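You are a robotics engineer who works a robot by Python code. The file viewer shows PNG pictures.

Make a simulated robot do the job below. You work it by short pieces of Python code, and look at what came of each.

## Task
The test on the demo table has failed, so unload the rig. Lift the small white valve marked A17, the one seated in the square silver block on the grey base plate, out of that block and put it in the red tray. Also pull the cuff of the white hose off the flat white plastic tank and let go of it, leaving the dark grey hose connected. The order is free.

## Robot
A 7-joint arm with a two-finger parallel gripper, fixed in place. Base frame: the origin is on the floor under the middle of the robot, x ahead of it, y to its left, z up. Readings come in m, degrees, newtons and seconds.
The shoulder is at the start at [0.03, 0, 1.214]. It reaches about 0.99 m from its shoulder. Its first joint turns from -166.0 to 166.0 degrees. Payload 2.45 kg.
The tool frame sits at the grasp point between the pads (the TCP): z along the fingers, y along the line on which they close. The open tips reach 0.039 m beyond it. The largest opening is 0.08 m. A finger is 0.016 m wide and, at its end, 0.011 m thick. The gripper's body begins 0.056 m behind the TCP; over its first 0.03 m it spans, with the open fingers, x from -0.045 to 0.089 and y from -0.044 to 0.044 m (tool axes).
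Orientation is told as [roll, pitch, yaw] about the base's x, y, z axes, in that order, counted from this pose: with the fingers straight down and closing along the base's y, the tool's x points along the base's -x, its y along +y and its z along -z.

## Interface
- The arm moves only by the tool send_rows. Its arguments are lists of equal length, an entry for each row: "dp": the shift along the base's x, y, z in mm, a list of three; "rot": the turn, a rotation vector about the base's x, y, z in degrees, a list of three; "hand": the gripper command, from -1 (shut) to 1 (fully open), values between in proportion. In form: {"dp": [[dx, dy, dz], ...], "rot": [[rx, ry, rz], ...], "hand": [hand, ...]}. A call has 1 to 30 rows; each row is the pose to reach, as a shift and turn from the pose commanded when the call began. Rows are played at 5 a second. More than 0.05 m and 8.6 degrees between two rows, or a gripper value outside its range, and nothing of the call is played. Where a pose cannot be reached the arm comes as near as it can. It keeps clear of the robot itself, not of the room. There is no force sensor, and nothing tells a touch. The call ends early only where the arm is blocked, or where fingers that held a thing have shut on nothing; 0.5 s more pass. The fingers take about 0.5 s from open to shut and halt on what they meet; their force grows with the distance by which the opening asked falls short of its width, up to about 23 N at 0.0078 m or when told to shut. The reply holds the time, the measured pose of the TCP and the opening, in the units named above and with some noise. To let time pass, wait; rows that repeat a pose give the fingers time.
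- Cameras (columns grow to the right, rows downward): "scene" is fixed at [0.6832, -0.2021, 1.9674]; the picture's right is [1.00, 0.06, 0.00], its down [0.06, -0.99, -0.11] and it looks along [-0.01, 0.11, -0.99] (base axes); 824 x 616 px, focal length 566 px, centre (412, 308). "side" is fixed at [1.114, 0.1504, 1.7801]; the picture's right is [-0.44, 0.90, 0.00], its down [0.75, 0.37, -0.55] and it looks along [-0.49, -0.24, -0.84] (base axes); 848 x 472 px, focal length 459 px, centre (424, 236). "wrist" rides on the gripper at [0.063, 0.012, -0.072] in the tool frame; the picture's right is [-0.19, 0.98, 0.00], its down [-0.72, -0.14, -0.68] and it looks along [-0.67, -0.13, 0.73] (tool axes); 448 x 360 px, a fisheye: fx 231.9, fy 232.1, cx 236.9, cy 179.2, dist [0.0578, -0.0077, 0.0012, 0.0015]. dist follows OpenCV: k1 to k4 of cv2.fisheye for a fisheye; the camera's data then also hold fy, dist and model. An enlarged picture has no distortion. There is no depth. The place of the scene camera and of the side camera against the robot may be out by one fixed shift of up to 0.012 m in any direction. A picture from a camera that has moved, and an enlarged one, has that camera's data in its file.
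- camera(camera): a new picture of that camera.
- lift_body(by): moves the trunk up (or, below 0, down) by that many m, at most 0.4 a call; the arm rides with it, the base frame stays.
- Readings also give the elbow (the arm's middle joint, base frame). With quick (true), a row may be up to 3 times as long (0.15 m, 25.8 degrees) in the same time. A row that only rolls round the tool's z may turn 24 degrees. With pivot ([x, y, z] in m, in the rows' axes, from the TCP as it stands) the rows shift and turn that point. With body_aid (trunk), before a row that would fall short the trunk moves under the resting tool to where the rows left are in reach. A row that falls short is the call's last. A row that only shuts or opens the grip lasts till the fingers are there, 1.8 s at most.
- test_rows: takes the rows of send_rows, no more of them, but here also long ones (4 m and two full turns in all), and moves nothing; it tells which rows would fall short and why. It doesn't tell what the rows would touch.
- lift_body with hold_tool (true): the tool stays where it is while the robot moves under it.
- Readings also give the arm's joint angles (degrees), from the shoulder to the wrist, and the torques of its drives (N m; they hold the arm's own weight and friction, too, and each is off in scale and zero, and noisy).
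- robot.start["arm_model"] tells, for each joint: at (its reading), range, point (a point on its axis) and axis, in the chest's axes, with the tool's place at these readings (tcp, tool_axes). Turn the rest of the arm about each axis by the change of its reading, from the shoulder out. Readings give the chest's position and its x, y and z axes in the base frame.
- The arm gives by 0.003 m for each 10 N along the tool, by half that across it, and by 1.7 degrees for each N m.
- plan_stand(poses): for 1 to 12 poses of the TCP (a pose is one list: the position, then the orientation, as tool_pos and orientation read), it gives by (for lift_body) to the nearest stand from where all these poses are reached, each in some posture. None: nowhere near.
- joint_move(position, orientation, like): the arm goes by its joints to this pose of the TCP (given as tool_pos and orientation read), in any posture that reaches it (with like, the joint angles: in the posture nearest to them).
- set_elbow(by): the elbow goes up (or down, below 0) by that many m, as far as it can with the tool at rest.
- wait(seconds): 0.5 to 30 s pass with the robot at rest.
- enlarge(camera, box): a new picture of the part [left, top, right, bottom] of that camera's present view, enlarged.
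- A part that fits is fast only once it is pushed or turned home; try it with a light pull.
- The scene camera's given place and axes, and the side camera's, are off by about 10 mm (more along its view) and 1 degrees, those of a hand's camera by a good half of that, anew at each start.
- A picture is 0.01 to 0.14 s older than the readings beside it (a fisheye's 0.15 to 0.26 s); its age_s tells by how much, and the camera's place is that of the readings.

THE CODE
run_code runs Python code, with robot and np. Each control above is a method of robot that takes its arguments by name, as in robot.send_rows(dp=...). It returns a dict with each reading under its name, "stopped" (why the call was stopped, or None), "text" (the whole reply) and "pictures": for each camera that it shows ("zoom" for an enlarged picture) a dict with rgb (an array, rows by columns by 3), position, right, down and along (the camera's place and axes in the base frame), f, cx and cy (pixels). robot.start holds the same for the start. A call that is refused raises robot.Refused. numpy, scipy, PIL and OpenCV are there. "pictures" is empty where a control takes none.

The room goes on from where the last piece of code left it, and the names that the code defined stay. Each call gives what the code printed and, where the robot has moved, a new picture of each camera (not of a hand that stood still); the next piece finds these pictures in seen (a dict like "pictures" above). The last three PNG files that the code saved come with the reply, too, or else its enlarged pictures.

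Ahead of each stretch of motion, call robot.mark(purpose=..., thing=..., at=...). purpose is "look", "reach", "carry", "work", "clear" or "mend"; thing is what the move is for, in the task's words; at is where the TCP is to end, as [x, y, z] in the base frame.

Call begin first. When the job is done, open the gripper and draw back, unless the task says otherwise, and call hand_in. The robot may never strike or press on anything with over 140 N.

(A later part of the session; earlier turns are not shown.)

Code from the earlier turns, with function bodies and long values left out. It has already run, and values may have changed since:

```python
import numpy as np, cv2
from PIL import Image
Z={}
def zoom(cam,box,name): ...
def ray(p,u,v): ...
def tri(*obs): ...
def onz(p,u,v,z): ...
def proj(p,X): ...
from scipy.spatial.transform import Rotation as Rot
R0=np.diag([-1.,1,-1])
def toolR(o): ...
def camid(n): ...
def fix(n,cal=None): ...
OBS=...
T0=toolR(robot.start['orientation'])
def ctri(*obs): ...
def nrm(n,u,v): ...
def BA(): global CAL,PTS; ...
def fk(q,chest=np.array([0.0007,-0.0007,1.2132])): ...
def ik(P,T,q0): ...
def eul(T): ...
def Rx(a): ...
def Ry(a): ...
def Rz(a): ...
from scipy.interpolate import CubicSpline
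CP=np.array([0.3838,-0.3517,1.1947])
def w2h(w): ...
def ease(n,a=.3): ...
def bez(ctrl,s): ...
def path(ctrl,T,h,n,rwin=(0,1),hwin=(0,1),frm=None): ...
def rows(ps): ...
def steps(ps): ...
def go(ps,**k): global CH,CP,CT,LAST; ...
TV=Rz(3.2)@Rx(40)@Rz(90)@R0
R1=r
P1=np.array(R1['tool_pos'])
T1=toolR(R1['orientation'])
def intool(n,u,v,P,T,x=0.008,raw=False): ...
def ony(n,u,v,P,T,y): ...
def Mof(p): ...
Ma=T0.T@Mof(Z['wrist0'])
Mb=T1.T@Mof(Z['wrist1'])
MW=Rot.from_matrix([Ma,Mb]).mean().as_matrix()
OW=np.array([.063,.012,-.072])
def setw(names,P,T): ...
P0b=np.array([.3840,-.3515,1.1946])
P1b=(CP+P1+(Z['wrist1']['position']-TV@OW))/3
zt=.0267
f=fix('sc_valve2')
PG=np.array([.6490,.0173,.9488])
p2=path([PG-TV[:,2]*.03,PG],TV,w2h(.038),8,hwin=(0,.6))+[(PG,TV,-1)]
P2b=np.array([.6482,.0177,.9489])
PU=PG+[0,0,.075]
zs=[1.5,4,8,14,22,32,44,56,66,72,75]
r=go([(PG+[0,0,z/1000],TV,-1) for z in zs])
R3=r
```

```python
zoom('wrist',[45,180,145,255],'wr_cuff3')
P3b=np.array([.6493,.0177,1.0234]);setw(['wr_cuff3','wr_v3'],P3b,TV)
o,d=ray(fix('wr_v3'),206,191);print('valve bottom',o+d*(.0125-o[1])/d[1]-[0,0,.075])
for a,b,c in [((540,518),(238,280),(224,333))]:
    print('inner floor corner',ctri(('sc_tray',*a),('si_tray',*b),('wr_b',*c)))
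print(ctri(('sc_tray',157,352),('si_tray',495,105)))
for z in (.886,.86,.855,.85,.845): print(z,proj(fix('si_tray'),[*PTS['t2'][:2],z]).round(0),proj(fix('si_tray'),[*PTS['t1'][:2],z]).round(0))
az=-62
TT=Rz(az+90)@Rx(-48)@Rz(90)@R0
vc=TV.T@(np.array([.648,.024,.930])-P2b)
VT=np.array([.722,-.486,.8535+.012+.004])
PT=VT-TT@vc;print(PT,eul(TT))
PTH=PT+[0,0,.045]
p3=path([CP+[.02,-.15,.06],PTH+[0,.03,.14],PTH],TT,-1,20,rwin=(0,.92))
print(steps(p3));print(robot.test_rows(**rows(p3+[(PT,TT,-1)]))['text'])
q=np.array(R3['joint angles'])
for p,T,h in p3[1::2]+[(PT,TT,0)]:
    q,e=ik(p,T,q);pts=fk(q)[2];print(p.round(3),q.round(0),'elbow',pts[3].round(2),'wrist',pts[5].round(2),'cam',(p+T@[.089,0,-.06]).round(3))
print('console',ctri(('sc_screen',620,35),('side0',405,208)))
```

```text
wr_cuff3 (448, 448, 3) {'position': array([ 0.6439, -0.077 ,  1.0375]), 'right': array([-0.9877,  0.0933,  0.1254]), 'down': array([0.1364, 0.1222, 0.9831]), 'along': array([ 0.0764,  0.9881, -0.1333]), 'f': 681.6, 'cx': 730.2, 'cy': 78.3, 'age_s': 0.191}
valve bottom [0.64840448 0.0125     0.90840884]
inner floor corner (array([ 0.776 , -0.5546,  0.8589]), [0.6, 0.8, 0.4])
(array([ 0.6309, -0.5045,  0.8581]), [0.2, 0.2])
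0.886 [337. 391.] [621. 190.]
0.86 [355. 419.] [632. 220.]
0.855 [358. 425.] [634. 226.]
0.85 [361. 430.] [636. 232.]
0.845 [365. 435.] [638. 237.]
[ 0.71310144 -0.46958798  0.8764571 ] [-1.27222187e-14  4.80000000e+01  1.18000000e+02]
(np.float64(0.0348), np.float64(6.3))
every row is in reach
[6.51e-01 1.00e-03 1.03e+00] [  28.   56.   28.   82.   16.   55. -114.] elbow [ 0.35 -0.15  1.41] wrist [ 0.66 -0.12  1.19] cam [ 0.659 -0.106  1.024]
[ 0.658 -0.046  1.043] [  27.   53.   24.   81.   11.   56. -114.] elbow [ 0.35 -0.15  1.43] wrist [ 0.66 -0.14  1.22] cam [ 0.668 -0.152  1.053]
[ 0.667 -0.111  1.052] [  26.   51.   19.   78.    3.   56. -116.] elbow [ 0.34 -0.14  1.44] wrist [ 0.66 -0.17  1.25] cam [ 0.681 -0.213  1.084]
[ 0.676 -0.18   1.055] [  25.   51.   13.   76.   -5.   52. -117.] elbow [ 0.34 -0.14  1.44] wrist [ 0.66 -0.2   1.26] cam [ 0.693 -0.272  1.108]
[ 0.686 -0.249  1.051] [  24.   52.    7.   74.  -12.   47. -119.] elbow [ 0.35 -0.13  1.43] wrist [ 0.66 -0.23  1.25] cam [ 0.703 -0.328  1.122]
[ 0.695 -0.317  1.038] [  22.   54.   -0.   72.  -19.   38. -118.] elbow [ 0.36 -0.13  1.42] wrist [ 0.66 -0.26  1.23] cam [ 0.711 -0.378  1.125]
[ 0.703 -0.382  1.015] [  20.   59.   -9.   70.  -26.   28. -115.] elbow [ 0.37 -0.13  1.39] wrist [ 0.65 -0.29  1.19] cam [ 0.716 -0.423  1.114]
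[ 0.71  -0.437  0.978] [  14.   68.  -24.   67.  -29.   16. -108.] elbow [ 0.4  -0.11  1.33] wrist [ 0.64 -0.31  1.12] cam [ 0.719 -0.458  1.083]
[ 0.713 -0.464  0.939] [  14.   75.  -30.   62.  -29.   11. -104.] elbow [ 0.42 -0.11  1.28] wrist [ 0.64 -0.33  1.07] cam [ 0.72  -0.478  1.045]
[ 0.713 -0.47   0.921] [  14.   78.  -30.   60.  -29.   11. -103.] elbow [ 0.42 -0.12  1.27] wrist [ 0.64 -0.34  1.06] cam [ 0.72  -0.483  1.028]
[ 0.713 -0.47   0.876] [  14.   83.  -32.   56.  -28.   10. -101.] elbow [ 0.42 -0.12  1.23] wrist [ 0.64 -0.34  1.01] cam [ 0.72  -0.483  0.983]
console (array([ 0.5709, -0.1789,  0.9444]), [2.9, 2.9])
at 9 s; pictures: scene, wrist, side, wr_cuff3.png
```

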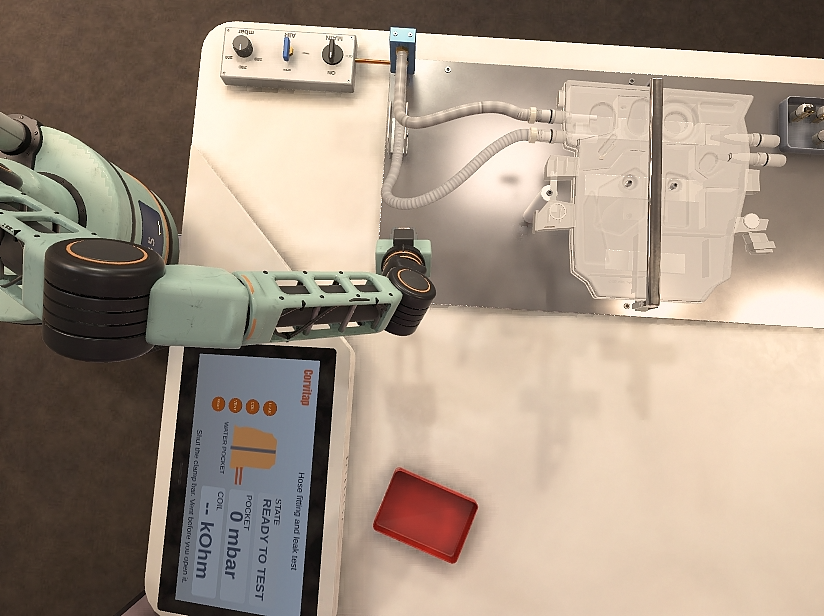

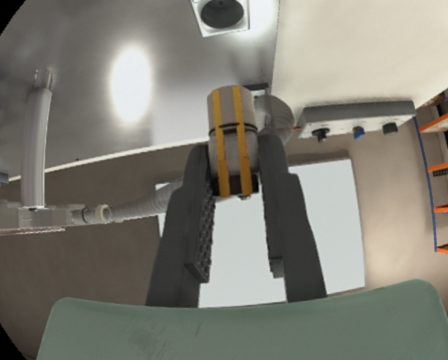

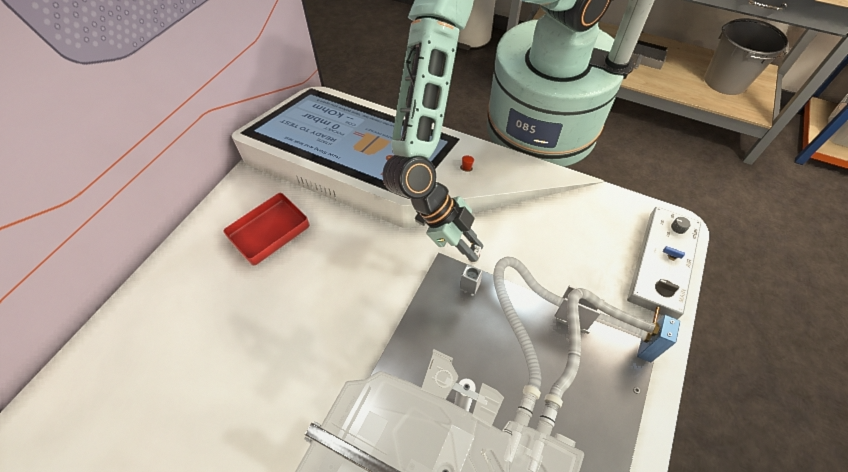

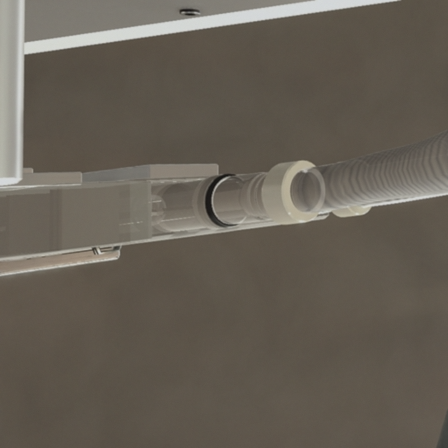

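```python
print([intool('sc_v2',u,v,P2b,TV,-.045) for u,v in ((316,220),(477,220),(316,299))])
print([intool('si_fing',u,v,P0b,R0,-.045) for u,v in ((288,172),(363,192),(352,85))])
print('palm',[ony('si_fing',u,v,P0b,R0,.044) for u,v in ((472,192),(533,130),(450,62))])
nrm_=np.array([.329,.944,0]);
vb=TV.T@(np.array([.648,.036,.907])-P2b);vt=TV.T@(np.array([.648,.0345,.947])-P2b)
for lean in (48,44,40,37):
    TT=Rz(az+90)@Rx(-lean)@Rz(90)@R0
    PT=np.array([.716,-.487,0])-TT@vc;PT[2]=.856-(TT@vb)[2]
    print(lean,PT.round(4),'box',[((PT+TT@[-.045,y,-.056])[2].round(4),((PT+TT@[-.045,y,-.056]-PTS['t1'])@nrm_).round(3)) for y in(-.017,.017)],'tip',(PT+TT@[-.008,0,.0235])[2].round(4),'valve top',(PT+TT@vt)[2].round(4),ik(PT,TT,q)[0].round(0))
```

```text
[array([-0.045 ,  0.0143, -0.0659]), array([-0.045 , -0.0169, -0.0656]), array([-0.045 ,  0.0136, -0.0985])]
[array([-0.045 , -0.0143, -0.0633]), array([-0.045 ,  0.015 , -0.0641]), array([-0.045 ,  0.0161, -0.1019])]
palm [array([-0.023 ,  0.044 , -0.0595]), array([ 0.02 ,  0.044, -0.058]), array([-0.029 ,  0.044 , -0.1082])]
48 [ 0.7071 -0.4706  0.8757] box [(np.float64(0.8798), np.float64(0.008)), (np.float64(0.8798), np.float64(-0.017))] tip 0.8541 valve top 0.8589 [  14.   83.  -33.   58.  -28.    9. -100.]
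44 [ 0.7074 -0.4711  0.8786] box [(np.float64(0.8876), np.float64(0.008)), (np.float64(0.8876), np.float64(-0.017))] tip 0.8561 valve top 0.8617 [  18.   81.  -24.   56.  -29.   13. -107.]
40 [ 0.7076 -0.4716  0.8813] box [(np.float64(0.8953), np.float64(0.007)), (np.float64(0.8953), np.float64(-0.018))] tip 0.8581 valve top 0.8644 [  22.   79.  -17.   53.  -28.   18. -115.]
37 [ 0.7079 -0.4721  0.8832] box [(np.float64(0.9009), np.float64(0.006)), (np.float64(0.9009), np.float64(-0.019))] tip 0.8597 valve top 0.8665 [  25.   79.  -13.   51.  -26.   22. -120.]
at 9 s; pictures: none, as the robot has not moved
```

```python
TT=Rz(az+90)@Rx(-42)@Rz(90)@R0
PT=np.array([.713,-.486,0])-TT@vc;PT[2]=.856-(TT@vb)[2]
p3=path([CP+[.02,-.18,.04],PT+[0,.01,.20],PT],TT,-1,20,rwin=(0,.88))
p3=p3[:-2]+[(PT+[0,0,.011],TT,-1),(PT+[0,0,.004],TT,-1),(PT,TT,-1)]
print(steps(p3),[p[0].round(3) for p in p3[-7:]]);t=robot.test_rows(**rows(p3))['text'];print(t)
if t.startswith('every'):
    robot.mark(purpose='carry',thing='small white valve marked A17',at=PT.tolist())
    R4=go(p3)
    zoom('side',[215,175,325,275],'si_t4');zoom('scene',[365,455,490,575],'sc_t4');zoom('wrist',[150,40,320,210],'wr_t4')
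```

```text
(np.float64(0.0369), np.float64(6.2)) [array([ 0.701, -0.433,  0.976]), array([ 0.703, -0.453,  0.948]), array([ 0.704, -0.464,  0.921]), array([ 0.704, -0.468,  0.899]), array([ 0.704, -0.47 ,  0.891]), array([ 0.704, -0.47 ,  0.884]), array([ 0.704, -0.47 ,  0.88 ])]
every row is in reach
t: 14.0
tool_pos: [0.7059, -0.4694, 0.8797]
orientation: [-0.2, 42.1, 117.8]
width: 0.021
joint angles: [20.7, 79.3, -19.8, 55.9, -31.6, 15.2, -108.2]
joint torques: [-0.23, -31.48, -4.36, -7.54, -0.17, -0.4, 0.01]
elbow: [0.4044, -0.1569, 1.2543]
joints allow a turn about the tool's z of: [340.0, -80.0]
trunk travel left (down, up): [-0.243, 0.297]
chest position: [0.0009, -0.0007, 1.2129]
chest axes: [[1.0, 0.0001, -0.0004], [-0.0001, 1.0, 0.0001], [0.0004, -0.0001, 1.0]]
stopped None cmd [ 0.7045 -0.4703  0.8799] [  0.  42. 118.]
si_t4 (472, 848, 3) {'position': array([1.114 , 0.1504, 1.7801]), 'right': array([-0.442,  0.897,  0.   ]), 'down': array([ 0.7494,  0.3693, -0.5495]), 'along': array([-0.4929, -0.2429, -0.8355]), 'f': 2165.9, 'cx': 1150.9, 'cy': 287.9, 'age_s': 0.066}
sc_t4 (616, 824, 3) {'position': array([ 0.6832, -0.2021,  1.9674]), 'right': array([0.9984, 0.0573, 0.    ]), 'down': array([ 0.0569, -0.9921, -0.1121]), 'along': array([-0.0064,  0.112 , -0.9937]), 'f': 2904.0, 'cx': 332.4, 'cy': -754.6, 'age_s': 0.064}
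wr_t4 (448, 448, 3) {'position': array([ 0.6939, -0.4742,  0.9769]), 'right': array([-0.9336, -0.3327, -0.1326]), 'down': array([-0.3388,  0.9405,  0.0259]), 'along': array([ 0.1161,  0.0691, -0.9908]), 'f': 525.6, 'cx': 229.2, 'cy': 371.0, 'age_s': 0.197}
at 14 s; pictures: scene, wrist, side, si_t4.png, sc_t4.png, wr_t4.png
```

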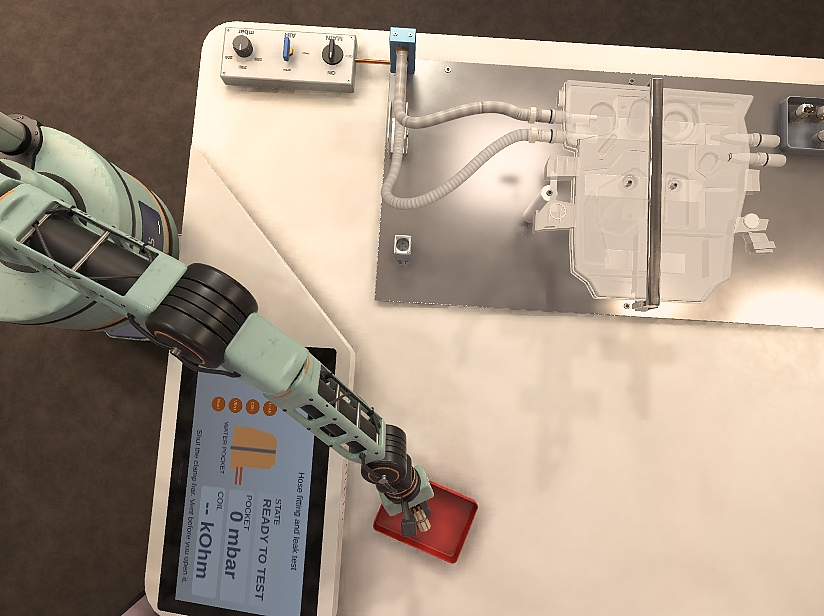

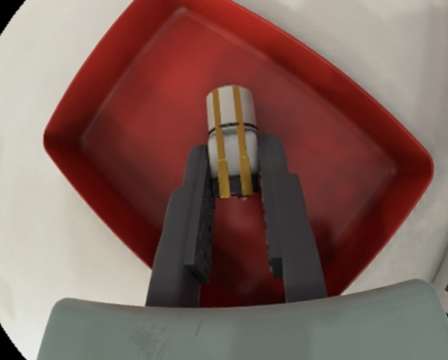

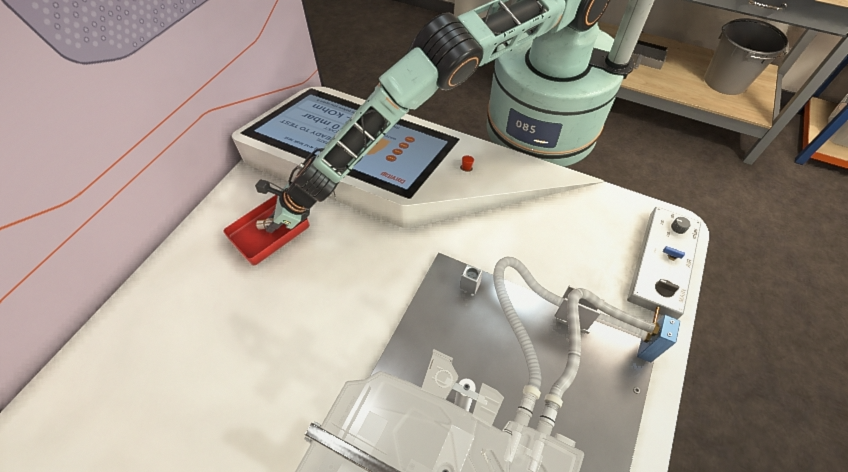

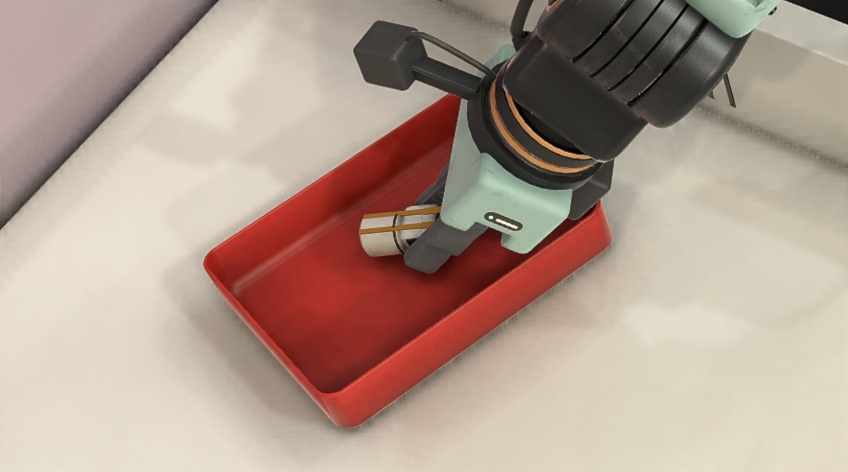

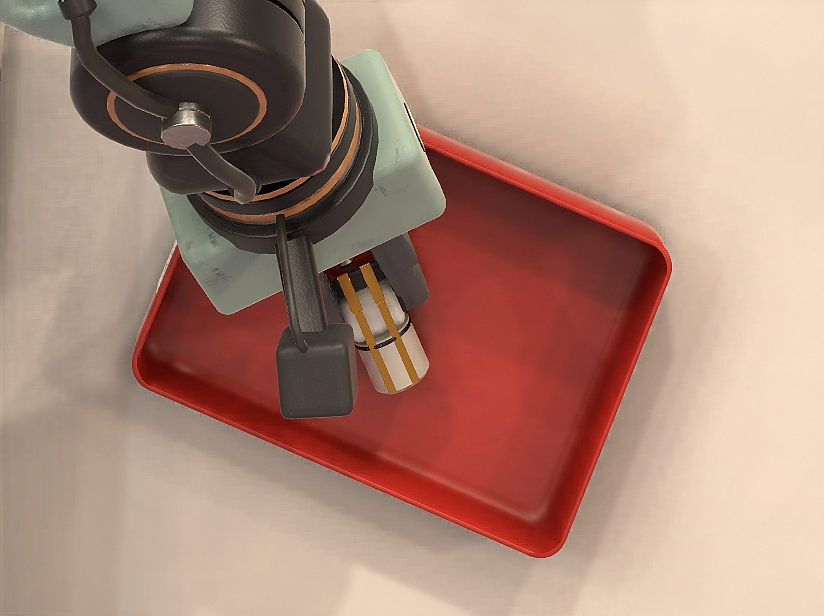

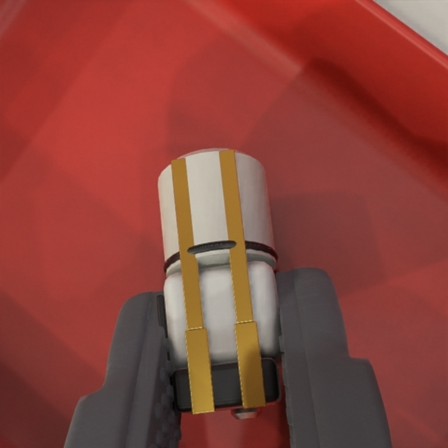

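```python
Z['wrist4']=seen['wrist'];P4b=np.array([.7050,-.4698,.8796]);setw(['wrist4','wr_t4'],P4b,TT)
for k in ('t2','t4'): print(k,proj(fix('wrist4'),PTS[k]))
print(ctri(*OBS['t2'],('wrist4',44,138)),ctri(*OBS['t4'],('wrist4',433,168)))
for n in ('wr_cuff1','wr_cuff2','wr_cuff3'): print(n,proj(fix(n),PTS['wcollar']),proj(fix(n),PTS['gcollar']))
def curve(sc,si):
    si=np.array(si,float);u=np.linspace(0,len(si)-1,400);S=np.c_[np.interp(u,range(len(si)),si[:,0]),np.interp(u,range(len(si)),si[:,1])]
    out=[];fa,fb=fix('sc_hose'),fix('si_hose')
    for a in sc:
        c=[tri((fa,*a),(fb,*b)) for b in S];c=[x for x in c if .95<x[0][2]<1.1]
        out.append(min(c,key=lambda x:x[1][0]))
    return out
WH=curve([(505,353),(470,358),(430,381),(380,424),(330,466),(280,505),(230,538),(180,560),(130,566)],[(307,332),(310,300),(300,262),(282,218),(260,170),(240,125),(231,85),(236,57),(250,48)])
GH=curve([(505,292),(470,280),(430,269),(380,268),(330,276),(280,290),(230,305),(180,316),(140,310)],[(357,350),(370,325),(390,295),(400,260),(400,220),(397,175),(396,140),(403,120),(415,118)])
for x in WH: print('w',x)
for x in GH: print('g',x)
def overlay(n,name,Cw,sc=1):
    im=cv2.resize(Z[n]['rgb'],None,fx=sc,fy=sc,interpolation=cv2.INTER_CUBIC).copy();f=fix(n)
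    a=np.linspace(0,2*np.pi,60)
    for dx,r in ((-.005,.0148),(.005,.0148),(.031,.013)):
        pts=np.array([proj(f,Cw+[dx,r*np.cos(t),r*np.sin(t)]) for t in a])*sc
        cv2.polylines(im,[np.int32(pts*16)],True,(0,255,0),1,cv2.LINE_AA,4)
    return im
Cw=PTS['wcollar']
Image.fromarray(np.vstack([overlay('wr_cuff2','',Cw,2)[250:550],overlay('wr_cuff3','',Cw,2)[250:550]])).save('o1.png')
Image.fromarray(overlay('sc_cuff','',Cw)).save('o2.png');Image.fromarray(overlay('si_cuff','',Cw)).save('o3.png')
```

```text
t2 [ 42.02034973 141.75912539]
t4 [435.75244138 165.50593505]
(array([ 0.8153, -0.453 ,  0.885 ]), [0.4, 0.8, 0.8, 1.5]) (array([ 0.6247, -0.5057,  0.8847]), [0.1, 0.1, 1.1, 1.3])
wr_cuff1 [347.55021314 200.71450214] [390.44217261 199.69383369]
wr_cuff2 [292.31802888 196.84005715] [346.02742552 178.74161027]
wr_cuff3 [290.4376319  189.17990166] [346.83937404 188.16354839]
w (array([0.8511, 0.2096, 1.0288]), [0.0, 0.0])
w (array([0.8333, 0.2079, 1.0208]), [1.1, 1.1])
w (array([0.8172, 0.2113, 0.9777]), [0.9, 0.9])
w (array([0.7823, 0.1641, 1.0279]), [0.0, 0.0])
w (array([0.755 , 0.1368, 1.0309]), [0.0, 0.0])
w (array([0.7285, 0.1146, 1.0249]), [0.0, 0.0])
w (array([0.7024, 0.1071, 0.9849]), [0.6, 0.6])
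w (array([0.6742, 0.087 , 0.9999]), [0.0, 0.0])
w (array([0.6457, 0.0824, 0.9977]), [0.1, 0.1])
g (array([0.8513, 0.2496, 1.0206]), [0.0, 0.0])
g (array([0.83  , 0.2528, 1.0262]), [0.1, 0.1])
g (array([0.8071, 0.2586, 1.025 ]), [0.0, 0.0])
g (array([0.7788, 0.2589, 1.0221]), [0.0, 0.0])
g (array([0.7502, 0.2512, 1.0244]), [0.0, 0.0])
g (array([0.7224, 0.2432, 1.0199]), [0.0, 0.0])
g (array([0.6944, 0.2366, 1.011 ]), [0.0, 0.0])
g (array([0.6659, 0.23  , 1.0069]), [0.0, 0.0])
g (array([0.6423, 0.235 , 1.0009]), [0.0, 0.0])
at 14 s; pictures: o1.png, o2.png, o3.png
```

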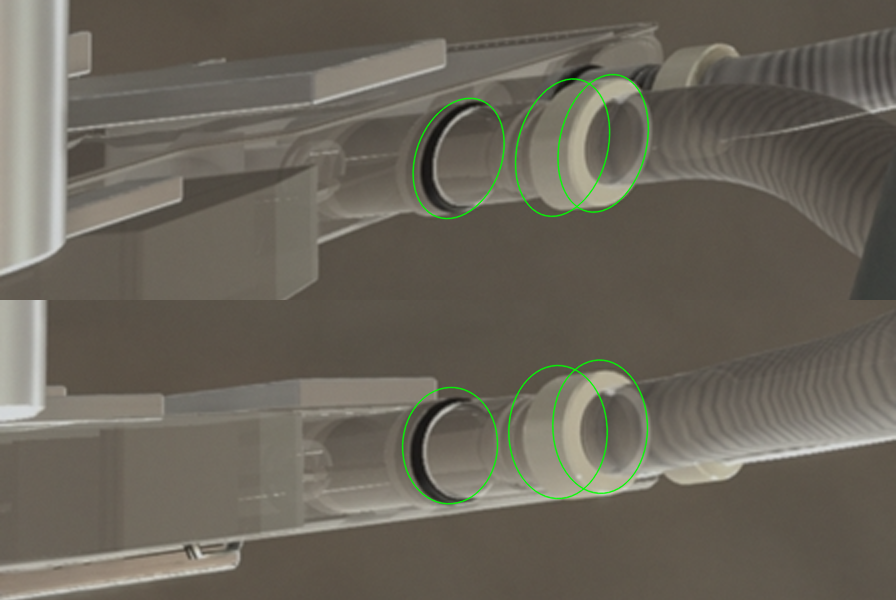

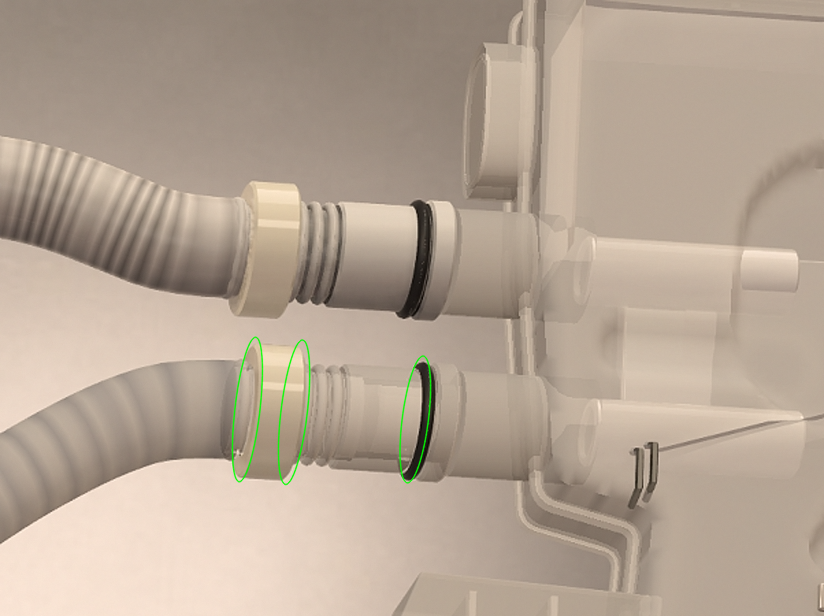

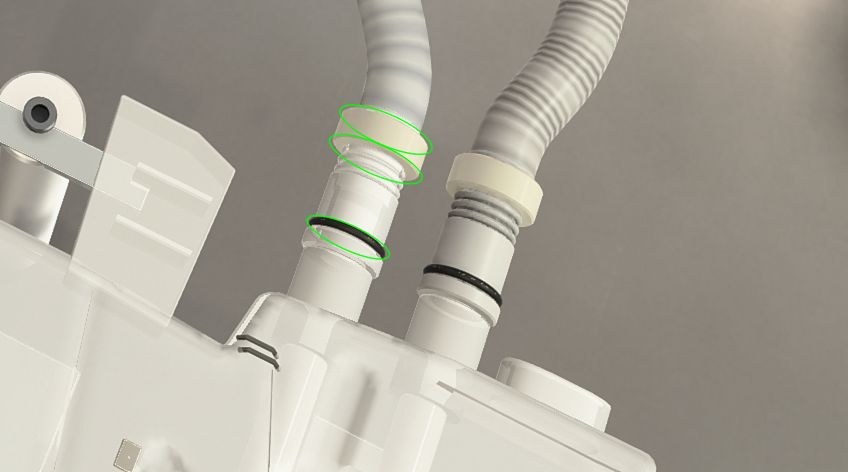

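```python
HO=w2h(.036)
PR=PT-TT[:,2]*.03+[0,0,.035]
robot.mark(purpose='clear',thing='small white valve marked A17',at=PR.tolist())
R5=go([(PT,TT,HO)]+path([PR],TT,HO,4,frm=(PT,TT,HO)))
zoom('side',[215,175,325,275],'si_t5')
def ztip(h): return np.interp(h,[0,.0105,.0231,.04],[.014,.0193,.0267,.039])
def box(x,y,z,s=.002):
    g=np.meshgrid(*[np.linspace(a,b,max(2,int(abs(b-a)/s)+1)) for a,b in (x,y,z)],indexing='ij');G=np.stack(g,-1)
    m=np.ones(G.shape[:3],bool);m[1:-1,1:-1,1:-1]=False;return G[m]
def grip(w):
    h=w/2;z=ztip(h);d={}
    for s,n in ((1,'f+'),(-1,'f-')):
        d[n]=np.vstack([box((-.008,.008),(s*h,s*(h+.011)),(z-.03,z),.001),box((-.009,.009),(s*h,s*(h+.0145)),(z-.085,z-.028))])
    d['palm']=box((-.027,.027),(-.044,.044),(-.13,-.056),.004);d['box']=box((-.045,-.02),(-.017,.017),(-.105,-.062),.004);d['cam']=box((.055,.092),(-.004,.03),(-.102,-.062),.004)
    return d
YC,ZC=.2124,1.0225
def dcyl(X,y,segs):
    rr=np.hypot(X[:,1]-y,X[:,2]-ZC);o=[]
    for a,b,r in segs:
        dx=np.maximum(a-X[:,0],X[:,0]-b);dr=rr-r
        o.append(np.where((dx>0)|(dr>0),np.hypot(np.maximum(dx,0),np.maximum(dr,0)),np.maximum(dx,dr)).min())
    return min(o)
SEG=[(.861,.871,.0143),(.80,.925,.0117),(.895,.904,.0127)]
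WHc=np.array([onz(fix('sc_hose'),u,v,z) for (u,v),z in zip([(505,353),(470,358),(430,381),(380,424),(330,466),(280,505),(230,538),(180,560),(130,566)],[1.023,1.023,1.025,1.027,1.026,1.02,1.012,1.002,.997])])
WHc=CubicSpline(range(9),WHc)(np.linspace(0,8,80))
from scipy.spatial.distance import cdist
def dbox(X,l,h): return np.linalg.norm(np.maximum(0,np.maximum(np.array(l)-X,X-np.array(h))),axis=1).min()
def clear(P,T,w):
    X=np.vstack(list(grip(w).values()))@T.T+P
    return dict(grey=round(1e3*dcyl(X,YC+.036,SEG),1),collar=round(1e3*dcyl(X,YC,SEG[:1]),1),ring=round(1e3*dcyl(X,YC,SEG[2:]),1),hose=round(1e3*(cdist(X,WHc).min()-.011),1),tank=round(1e3*min(dbox(X,[.888,.13,1.0],[.95,.176,1.038]),dbox(X,[.918,-.1,1.0],[1.2,.32,1.045]),dbox(X,[.87,.04,.86],[.95,.13,1.03])),1))
for roll in (45,50,55,60):
  for lean in (27,30):
    T=Rx(roll)@Ry(-lean)@R0;P=np.array([.8835,YC,ZC])-T[:,2]*.012
    print(roll,lean,'open',{k:float(v) for k,v in clear(P,T,.036).items()},'shut',{k:float(v) for k,v in clear(P,T,.0232).items()},'pull',min(clear(P-[d,0,0],T,.0232)['grey'] for d in np.arange(0,.05,.005)))
```

```text
t: 16.2
tool_pos: [0.695, -0.4521, 0.9375]
orientation: [-0.2, 42.1, 117.9]
width: 0.0361
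joint angles: [18.0, 70.5, -20.8, 66.2, -32.6, 13.9, -107.6]
joint torques: [-0.05, -29.25, -4.5, -7.98, -0.12, -0.28, 0.0]
elbow: [0.4004, -0.1327, 1.3134]
joints allow a turn about the tool's z of: [350.0, -90.0]
trunk travel left (down, up): [-0.243, 0.297]
chest position: [0.001, -0.0009, 1.2129]
chest axes: [[1.0, 0.0001, -0.0005], [-0.0001, 1.0, 0.0002], [0.0005, -0.0002, 1.0]]
stopped None cmd [ 0.6951 -0.4526  0.9372] [  0.  42. 118.]
si_t5 (472, 848, 3) {'position': array([1.114 , 0.1504, 1.7801]), 'right': array([-0.442,  0.897,  0.   ]), 'down': array([ 0.7494,  0.3693, -0.5495]), 'along': array([-0.4929, -0.2429, -0.8355]), 'f': 2165.9, 'cx': 1150.9, 'cy': 287.9, 'age_s': 0.076}
45 27 open {'grey': -0.3, 'collar': 4.4, 'ring': 5.6, 'hose': 9.4, 'tank': 3.9} shut {'grey': 3.3, 'collar': -0.2, 'ring': 0.8, 'hose': 9.4, 'tank': 6.1} pull 0.7
45 30 open {'grey': -0.4, 'collar': 4.2, 'ring': 5.5, 'hose': 7.8, 'tank': 4.9} shut {'grey': 3.2, 'collar': -0.6, 'ring': 0.6, 'hose': 7.8, 'tank': 7.2} pull 0.6
50 27 open {'grey': 1.8, 'collar': 4.4, 'ring': 5.6, 'hose': 6.5, 'tank': 3.5} shut {'grey': 5.2, 'collar': -0.2, 'ring': 0.8, 'hose': 6.5, 'tank': 3.5} pull 2.6
50 30 open {'grey': 1.7, 'collar': 4.2, 'ring': 5.5, 'hose': 5.1, 'tank': 4.1} shut {'grey': 5.0, 'collar': -0.6, 'ring': 0.6, 'hose': 5.1, 'tank': 4.1} pull 2.4
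55 27 open {'grey': 3.7, 'collar': 4.4, 'ring': 5.6, 'hose': 3.6, 'tank': 0.0} shut {'grey': 7.1, 'collar': -0.2, 'ring': 0.8, 'hose': 3.6, 'tank': 0.0} pull 4.5
55 30 open {'grey': 3.7, 'collar': 4.2, 'ring': 5.5, 'hose': 2.3, 'tank': 0.0} shut {'grey': 6.9, 'collar': -0.6, 'ring': 0.6, 'hose': 2.3, 'tank': 0.0} pull 4.3
60 27 open {'grey': 5.4, 'collar': 4.4, 'ring': 5.6, 'hose': 0.6, 'tank': 0.0} shut {'grey': 8.8, 'collar': -0.2, 'ring': 0.8, 'hose': 0.6, 'tank': 0.0} pull 6.2
60 30 open {'grey': 5.3, 'collar': 4.2, 'ring': 5.5, 'hose': -0.6, 'tank': 0.0} shut {'grey': 8.6, 'collar': -0.6, 'ring': 0.6, 'hose': -0.6, 'tank': 0.0} pull 6.0
at 16 s; pictures: scene, wrist, side, si_t5.png
```

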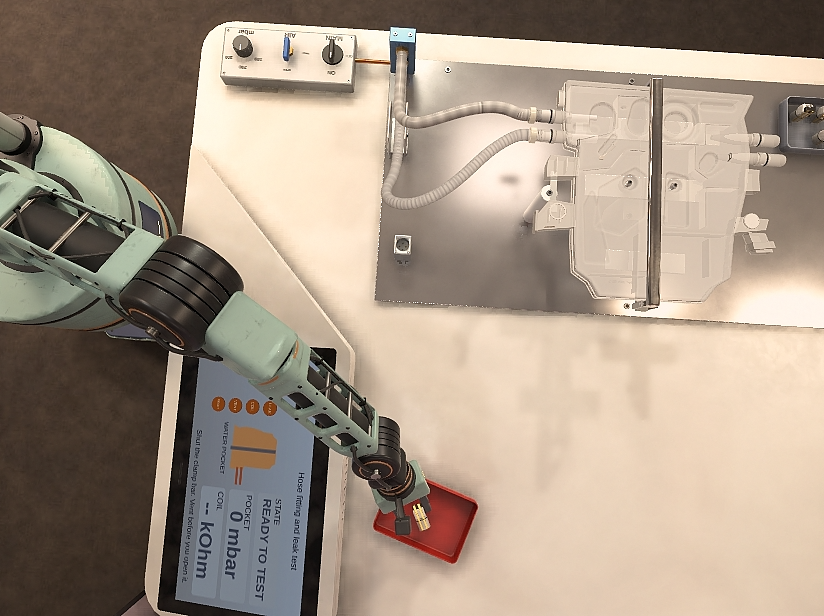

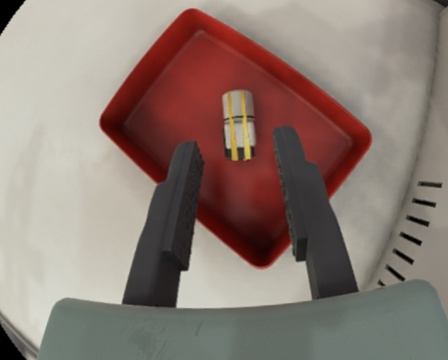

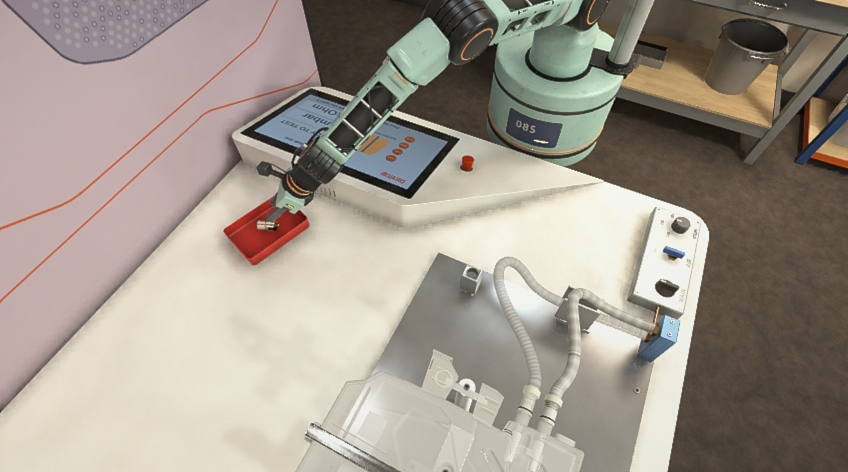

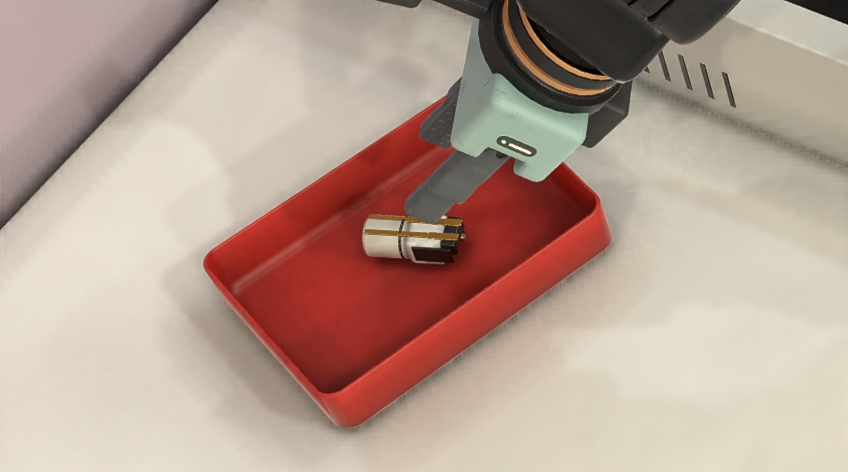

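```python
zoom('scene',[505,125,615,245],'sc_tab');zoom('side',[405,340,555,450],'si_tab')
```

```text
sc_tab (616, 824, 3) {'position': array([ 0.6832, -0.2021,  1.9674]), 'right': array([0.9984, 0.0573, 0.    ]), 'down': array([ 0.0569, -0.9921, -0.1121]), 'along': array([-0.0064,  0.112 , -0.9937]), 'f': 2904.0, 'cx': -347.7, 'cy': 939.4, 'age_s': 0.074}
si_tab (472, 848, 3) {'position': array([1.114 , 0.1504, 1.7801]), 'right': array([-0.442,  0.897,  0.   ]), 'down': array([ 0.7494,  0.3693, -0.5495]), 'along': array([-0.4929, -0.2429, -0.8355]), 'f': 1969.0, 'cx': 183.7, 'cy': -446.3, 'age_s': 0.076}
at 16 s; pictures: sc_tab.png, si_tab.png
```

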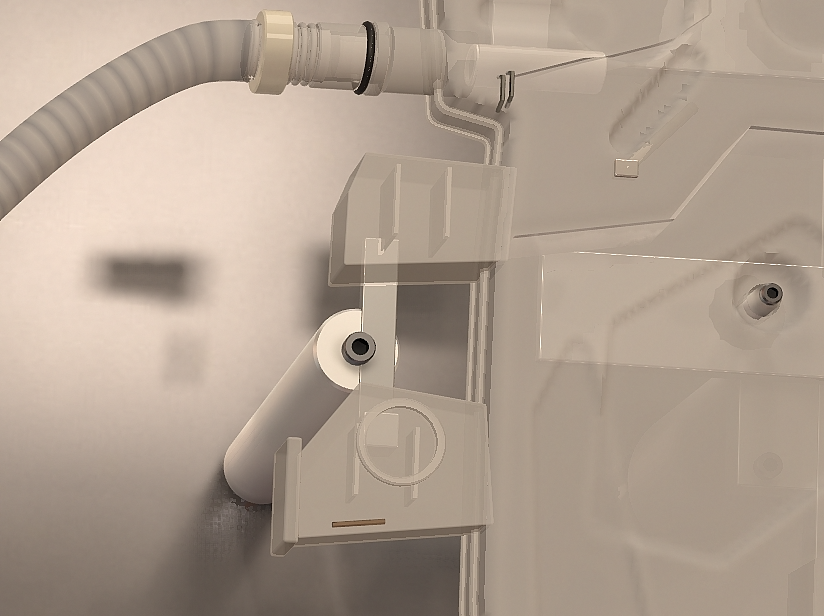

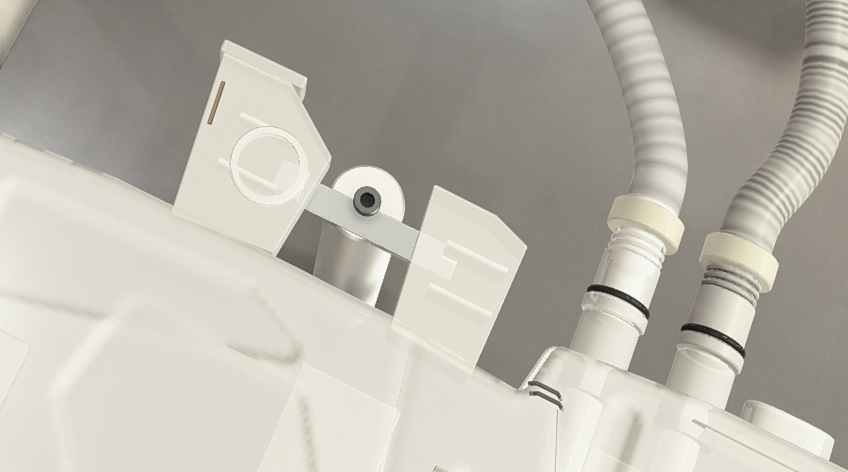

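```python
for a,b in [((365,153),(526,246)),((349,182),(498,217)),((344,263),(435,185)),((288,437),(306,77)),((284,541),(226,40)),((365,382),(330,158)),((358,522),(217,102))]:
    print(ctri(('sc_tab',*a),('si_tab',*b)))
def clear(P,T,w):
    X=np.vstack(list(grip(w).values()))@T.T+P
    d=dict(grey=dcyl(X,YC+.036,SEG),collar=dcyl(X,YC,SEG[:1]),ring=dcyl(X,YC,SEG[2:]),hose=cdist(X,WHc).min()-.011,tab=min(dbox(X,[.889,.133,1.0],[.95,.166,1.036]),dbox(X,[.893,.133,1.0],[.95,.175,1.036])),tab2=dbox(X,[.875,.04,1.0],[.95,.10,1.05]),post=dbox(X,[.886,.098,.86],[.92,.128,1.016]))
    return {k:round(float(v)*1e3,1) for k,v in d.items()}
for roll in (48,52,56):
  for lean in (27,30):
    T=Rx(roll)@Ry(-lean)@R0;P=np.array([.8835,YC,ZC])-T[:,2]*.012
    print(roll,lean,'open',clear(P,T,.036),'shut',clear(P,T,.0232))
TC=Rx(51)@Ry(-28)@R0;PC=np.array([.8835,YC,ZC])-TC[:,2]*.012
RAD=Rx(51)@[0,0,1]
PCP=PC-TC[:,2]*.045+[0,0,.008]
for s in np.linspace(0,1,6): print(s,clear(PCP+(PC-PCP)*s,TC,.036))
p5=path([CP+[-.01,.10,.15],PCP-TC[:,2]*.10+[0,0,.09],PCP],TC,HO,26,rwin=(0.0,.96))
print(steps(p5));print(robot.test_rows(**rows(p5+[(PC,TC,HO),(PC-[.05,0,0],TC,HO)]))['text'])
q=np.array(R5['joint angles'])
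for p,T,h in p5[1::2]+[(PC,TC,0)]:
    q,e=ik(p,T,q);pts=fk(q)[2];c=clear(p,T,.036);print(p.round(3),q.round(0),'elbow',pts[3].round(2),'wrist',pts[5].round(2),min(c.items(),key=lambda x:x[1]))
```

```text
(array([0.8961, 0.1741, 1.0327]), [0.2, 0.2])
(array([0.891 , 0.1617, 1.0355]), [1.2, 1.2])
(array([0.8902, 0.1351, 1.0335]), [0.3, 0.3])
(array([0.8734, 0.0739, 1.034 ]), [0.3, 0.3])
(array([0.8734, 0.039 , 1.0329]), [0.0, 0.0])
(array([0.8984, 0.0948, 1.0334]), [0.0, 0.0])
(array([0.8976, 0.0466, 1.0337]), [0.1, 0.1])
48 27 open {'grey': 1.0, 'collar': 4.4, 'ring': 5.6, 'hose': 7.7, 'tab': 9.1, 'tab2': 16.0, 'post': 24.4} shut {'grey': 4.4, 'collar': -0.2, 'ring': 0.8, 'hose': 7.7, 'tab': 11.2, 'tab2': 16.0, 'post': 24.4}
48 30 open {'grey': 0.9, 'collar': 4.2, 'ring': 5.5, 'hose': 6.2, 'tab': 10.0, 'tab2': 19.8, 'post': 25.8} shut {'grey': 4.2, 'collar': -0.6, 'ring': 0.6, 'hose': 6.2, 'tab': 12.3, 'tab2': 19.8, 'post': 25.8}
52 27 open {'grey': 2.6, 'collar': 4.4, 'ring': 5.6, 'hose': 5.4, 'tab': 9.3, 'tab2': 13.7, 'post': 19.1} shut {'grey': 6.0, 'collar': -0.2, 'ring': 0.8, 'hose': 5.4, 'tab': 11.3, 'tab2': 13.7, 'post': 19.1}
52 30 open {'grey': 2.5, 'collar': 4.2, 'ring': 5.5, 'hose': 4.0, 'tab': 10.2, 'tab2': 18.4, 'post': 21.0} shut {'grey': 5.8, 'collar': -0.6, 'ring': 0.6, 'hose': 4.0, 'tab': 12.4, 'tab2': 18.4, 'post': 21.0}
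56 27 open {'grey': 4.1, 'collar': 4.4, 'ring': 5.6, 'hose': 3.0, 'tab': 9.7, 'tab2': 12.9, 'post': 14.2} shut {'grey': 7.4, 'collar': -0.2, 'ring': 0.8, 'hose': 3.0, 'tab': 11.5, 'tab2': 12.9, 'post': 14.2}
56 30 open {'grey': 4.0, 'collar': 4.2, 'ring': 5.5, 'hose': 1.8, 'tab': 10.6, 'tab2': 17.6, 'post': 16.8} shut {'grey': 7.3, 'collar': -0.6, 'ring': 0.6, 'hose': 1.8, 'tab': 12.6, 'tab2': 17.6, 'post': 16.8}
0.0 {'grey': 44.4, 'collar': 18.6, 'ring': 33.9, 'hose': 22.6, 'tab': 14.3, 'tab2': 26.8, 'post': 39.6}
0.2 {'grey': 35.4, 'collar': 11.0, 'ring': 25.0, 'hose': 17.2, 'tab': 13.0, 'tab2': 19.8, 'post': 36.8}
0.4 {'grey': 26.4, 'collar': 4.8, 'ring': 16.8, 'hose': 14.6, 'tab': 11.2, 'tab2': 16.1, 'post': 35.9}
0.6000000000000001 {'grey': 17.7, 'collar': 2.7, 'ring': 9.8, 'hose': 14.8, 'tab': 11.2, 'tab2': 15.8, 'post': 35.2}
0.8 {'grey': 10.9, 'collar': 3.4, 'ring': 5.3, 'hose': 10.8, 'tab': 10.8, 'tab2': 15.8, 'post': 28.8}
1.0 {'grey': 2.2, 'collar': 4.3, 'ring': 5.6, 'hose': 5.3, 'tab': 9.5, 'tab2': 15.6, 'post': 20.9}
(np.float64(0.0355), np.float64(8.2))
every row is in reach
[ 0.695 -0.444  0.949] [  19.   69.  -18.   66.  -31.   18. -108.] elbow [ 0.4  -0.14  1.33] wrist [ 0.64 -0.33  1.1 ] ('hose', 406.4)
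[ 0.696 -0.417  0.978] [  19.   65.  -13.   66.  -27.   27. -108.] elbow [ 0.39 -0.14  1.35] wrist [ 0.65 -0.31  1.15] ('tab2', 393.3)
[ 0.701 -0.369  1.013] [  19.   62.   -9.   63.  -19.   41. -105.] elbow [ 0.38 -0.13  1.37] wrist [ 0.68 -0.28  1.2 ] ('tab2', 363.6)
[ 0.712 -0.309  1.047] [ 18.  60.  -5.  58. -12.  56. -98.] elbow [ 0.38 -0.12  1.38] wrist [ 0.71 -0.25  1.24] ('tab2', 326.0)
[ 0.726 -0.246  1.075] [ 17.  61.  -2.  51.  -4.  68. -87.] elbow [ 0.39 -0.11  1.38] wrist [ 0.73 -0.23  1.28] ('tab2', 282.2)
[ 0.741 -0.18   1.097] [ 16.  61.   1.  46.   4.  76. -75.] elbow [ 0.39 -0.1   1.37] wrist [ 0.75 -0.2   1.3 ] ('tab2', 243.7)
[ 0.758 -0.113  1.114] [ 14.  62.   4.  44.  12.  78. -61.] elbow [ 0.4  -0.09  1.37] wrist [ 0.76 -0.17  1.31] ('tab2', 184.8)
[ 0.777 -0.046  1.124] [ 13.  61.   7.  45.  21.  75. -48.] elbow [ 0.4  -0.08  1.37] wrist [ 0.76 -0.14  1.31] ('tab2', 127.0)
[0.798 0.022 1.128] [ 11.  61.  10.  49.  29.  67. -37.] elbow [ 0.4  -0.07  1.38] wrist [ 0.76 -0.09  1.29] ('tab2', 77.4)
[0.819 0.087 1.12 ] [ 10.  61.  14.  54.  38.  55. -29.] elbow [ 0.4  -0.05  1.38] wrist [ 0.76 -0.05  1.26] ('tab2', 52.4)
[0.839 0.139 1.1  ] [  8.  63.  18.  57.  46.  43. -26.] elbow [ 0.41 -0.04  1.36] wrist [0.75 0.   1.22] ('tab2', 40.8)
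[0.853 0.167 1.074] [  7.  67.  20.  55.  50.  37. -26.] elbow [ 0.42 -0.03  1.34] wrist [0.76 0.03 1.19] ('tab', 18.8)
[0.857 0.173 1.062] [  6.  69.  20.  53.  50.  37. -26.] elbow [ 0.42 -0.03  1.33] wrist [0.76 0.03 1.18] ('tab', 14.3)
[0.878 0.204 1.029] [  1.  77.  18.  41.  48.  39. -21.] elbow [0.43 0.   1.27] wrist [0.78 0.06 1.14] ('grey', 2.2)
at 16 s; pictures: scene, wrist, side
```

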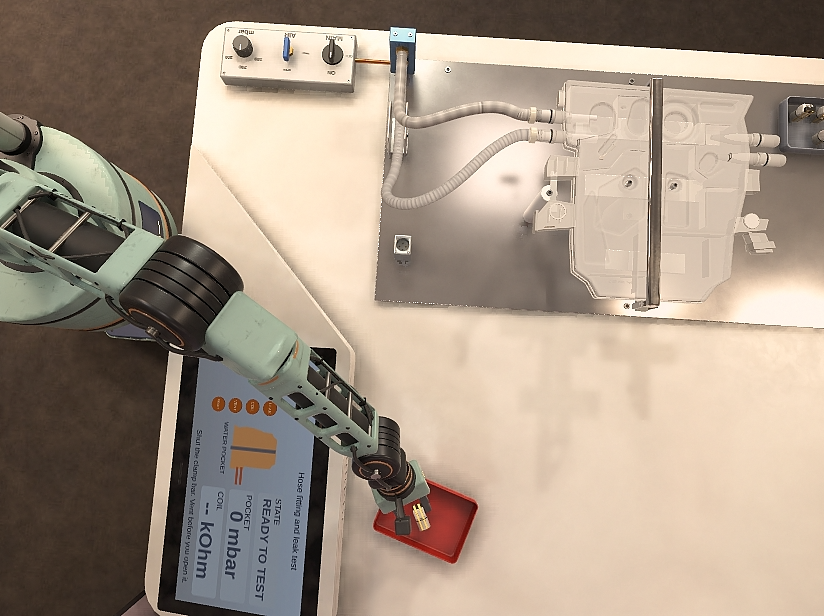

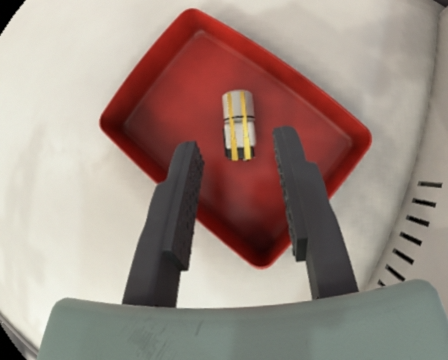

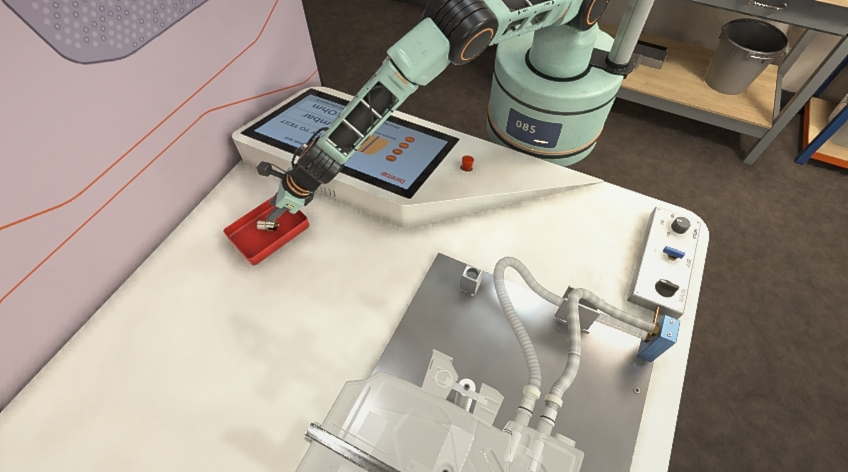

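```python
robot.mark(purpose='reach',thing='cuff of the white hose',at=PC.tolist())
R6=go(p5)
zoom('scene',[490,95,580,175],'sc_c6');zoom('side',[450,340,580,440],'si_c6');zoom('wrist',[170,50,310,190],'wr_c6')
```

```text
t: 21.8
tool_pos: [0.8558, 0.1742, 1.0618]
orientation: [54.3, -17.0, -22.7]
width: 0.0361
joint angles: [5.3, 68.4, 18.9, 53.9, 51.7, 36.7, -26.3]
joint torques: [-0.15, -30.76, 2.64, -8.98, 0.81, -0.04, 0.01]
elbow: [0.4171, -0.0224, 1.3249]
joints allow a turn about the tool's z of: [200.0, -190.0]
trunk travel left (down, up): [-0.243, 0.297]
chest position: [0.0014, 0.0013, 1.2142]
chest axes: [[1.0, 0.0001, -0.0004], [-0.0001, 1.0, -0.0001], [0.0004, 0.0001, 1.0]]
stopped None cmd [0.8567 0.1733 1.0622] [ 54.4 -17.2 -22.5]
sc_c6 (616, 824, 3) {'position': array([ 0.6832, -0.2021,  1.9674]), 'right': array([0.9984, 0.0573, 0.    ]), 'down': array([ 0.0569, -0.9921, -0.1121]), 'along': array([-0.0064,  0.112 , -0.9937]), 'f': 4356.0, 'cx': -535.1, 'cy': 1640.1, 'age_s': 0.083}
si_c6 (472, 848, 3) {'position': array([1.114 , 0.1504, 1.7801]), 'right': array([-0.442,  0.897,  0.   ]), 'down': array([ 0.7494,  0.3693, -0.5495]), 'along': array([-0.4929, -0.2429, -0.8355]), 'f': 2165.9, 'cx': -5.5, 'cy': -490.9, 'age_s': 0.085}
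wr_c6 (448, 448, 3) {'position': array([0.7669, 0.1579, 1.094 ]), 'right': array([0.1738, 0.5487, 0.8177]), 'down': array([ 0.3109, -0.8184,  0.4832]), 'along': array([ 0.9344,  0.1703, -0.3129]), 'f': 657.9, 'cx': 213.2, 'cy': 415.1, 'age_s': 0.182}
at 22 s; pictures: scene, wrist, side, sc_c6.png, si_c6.png, wr_c6.png
```

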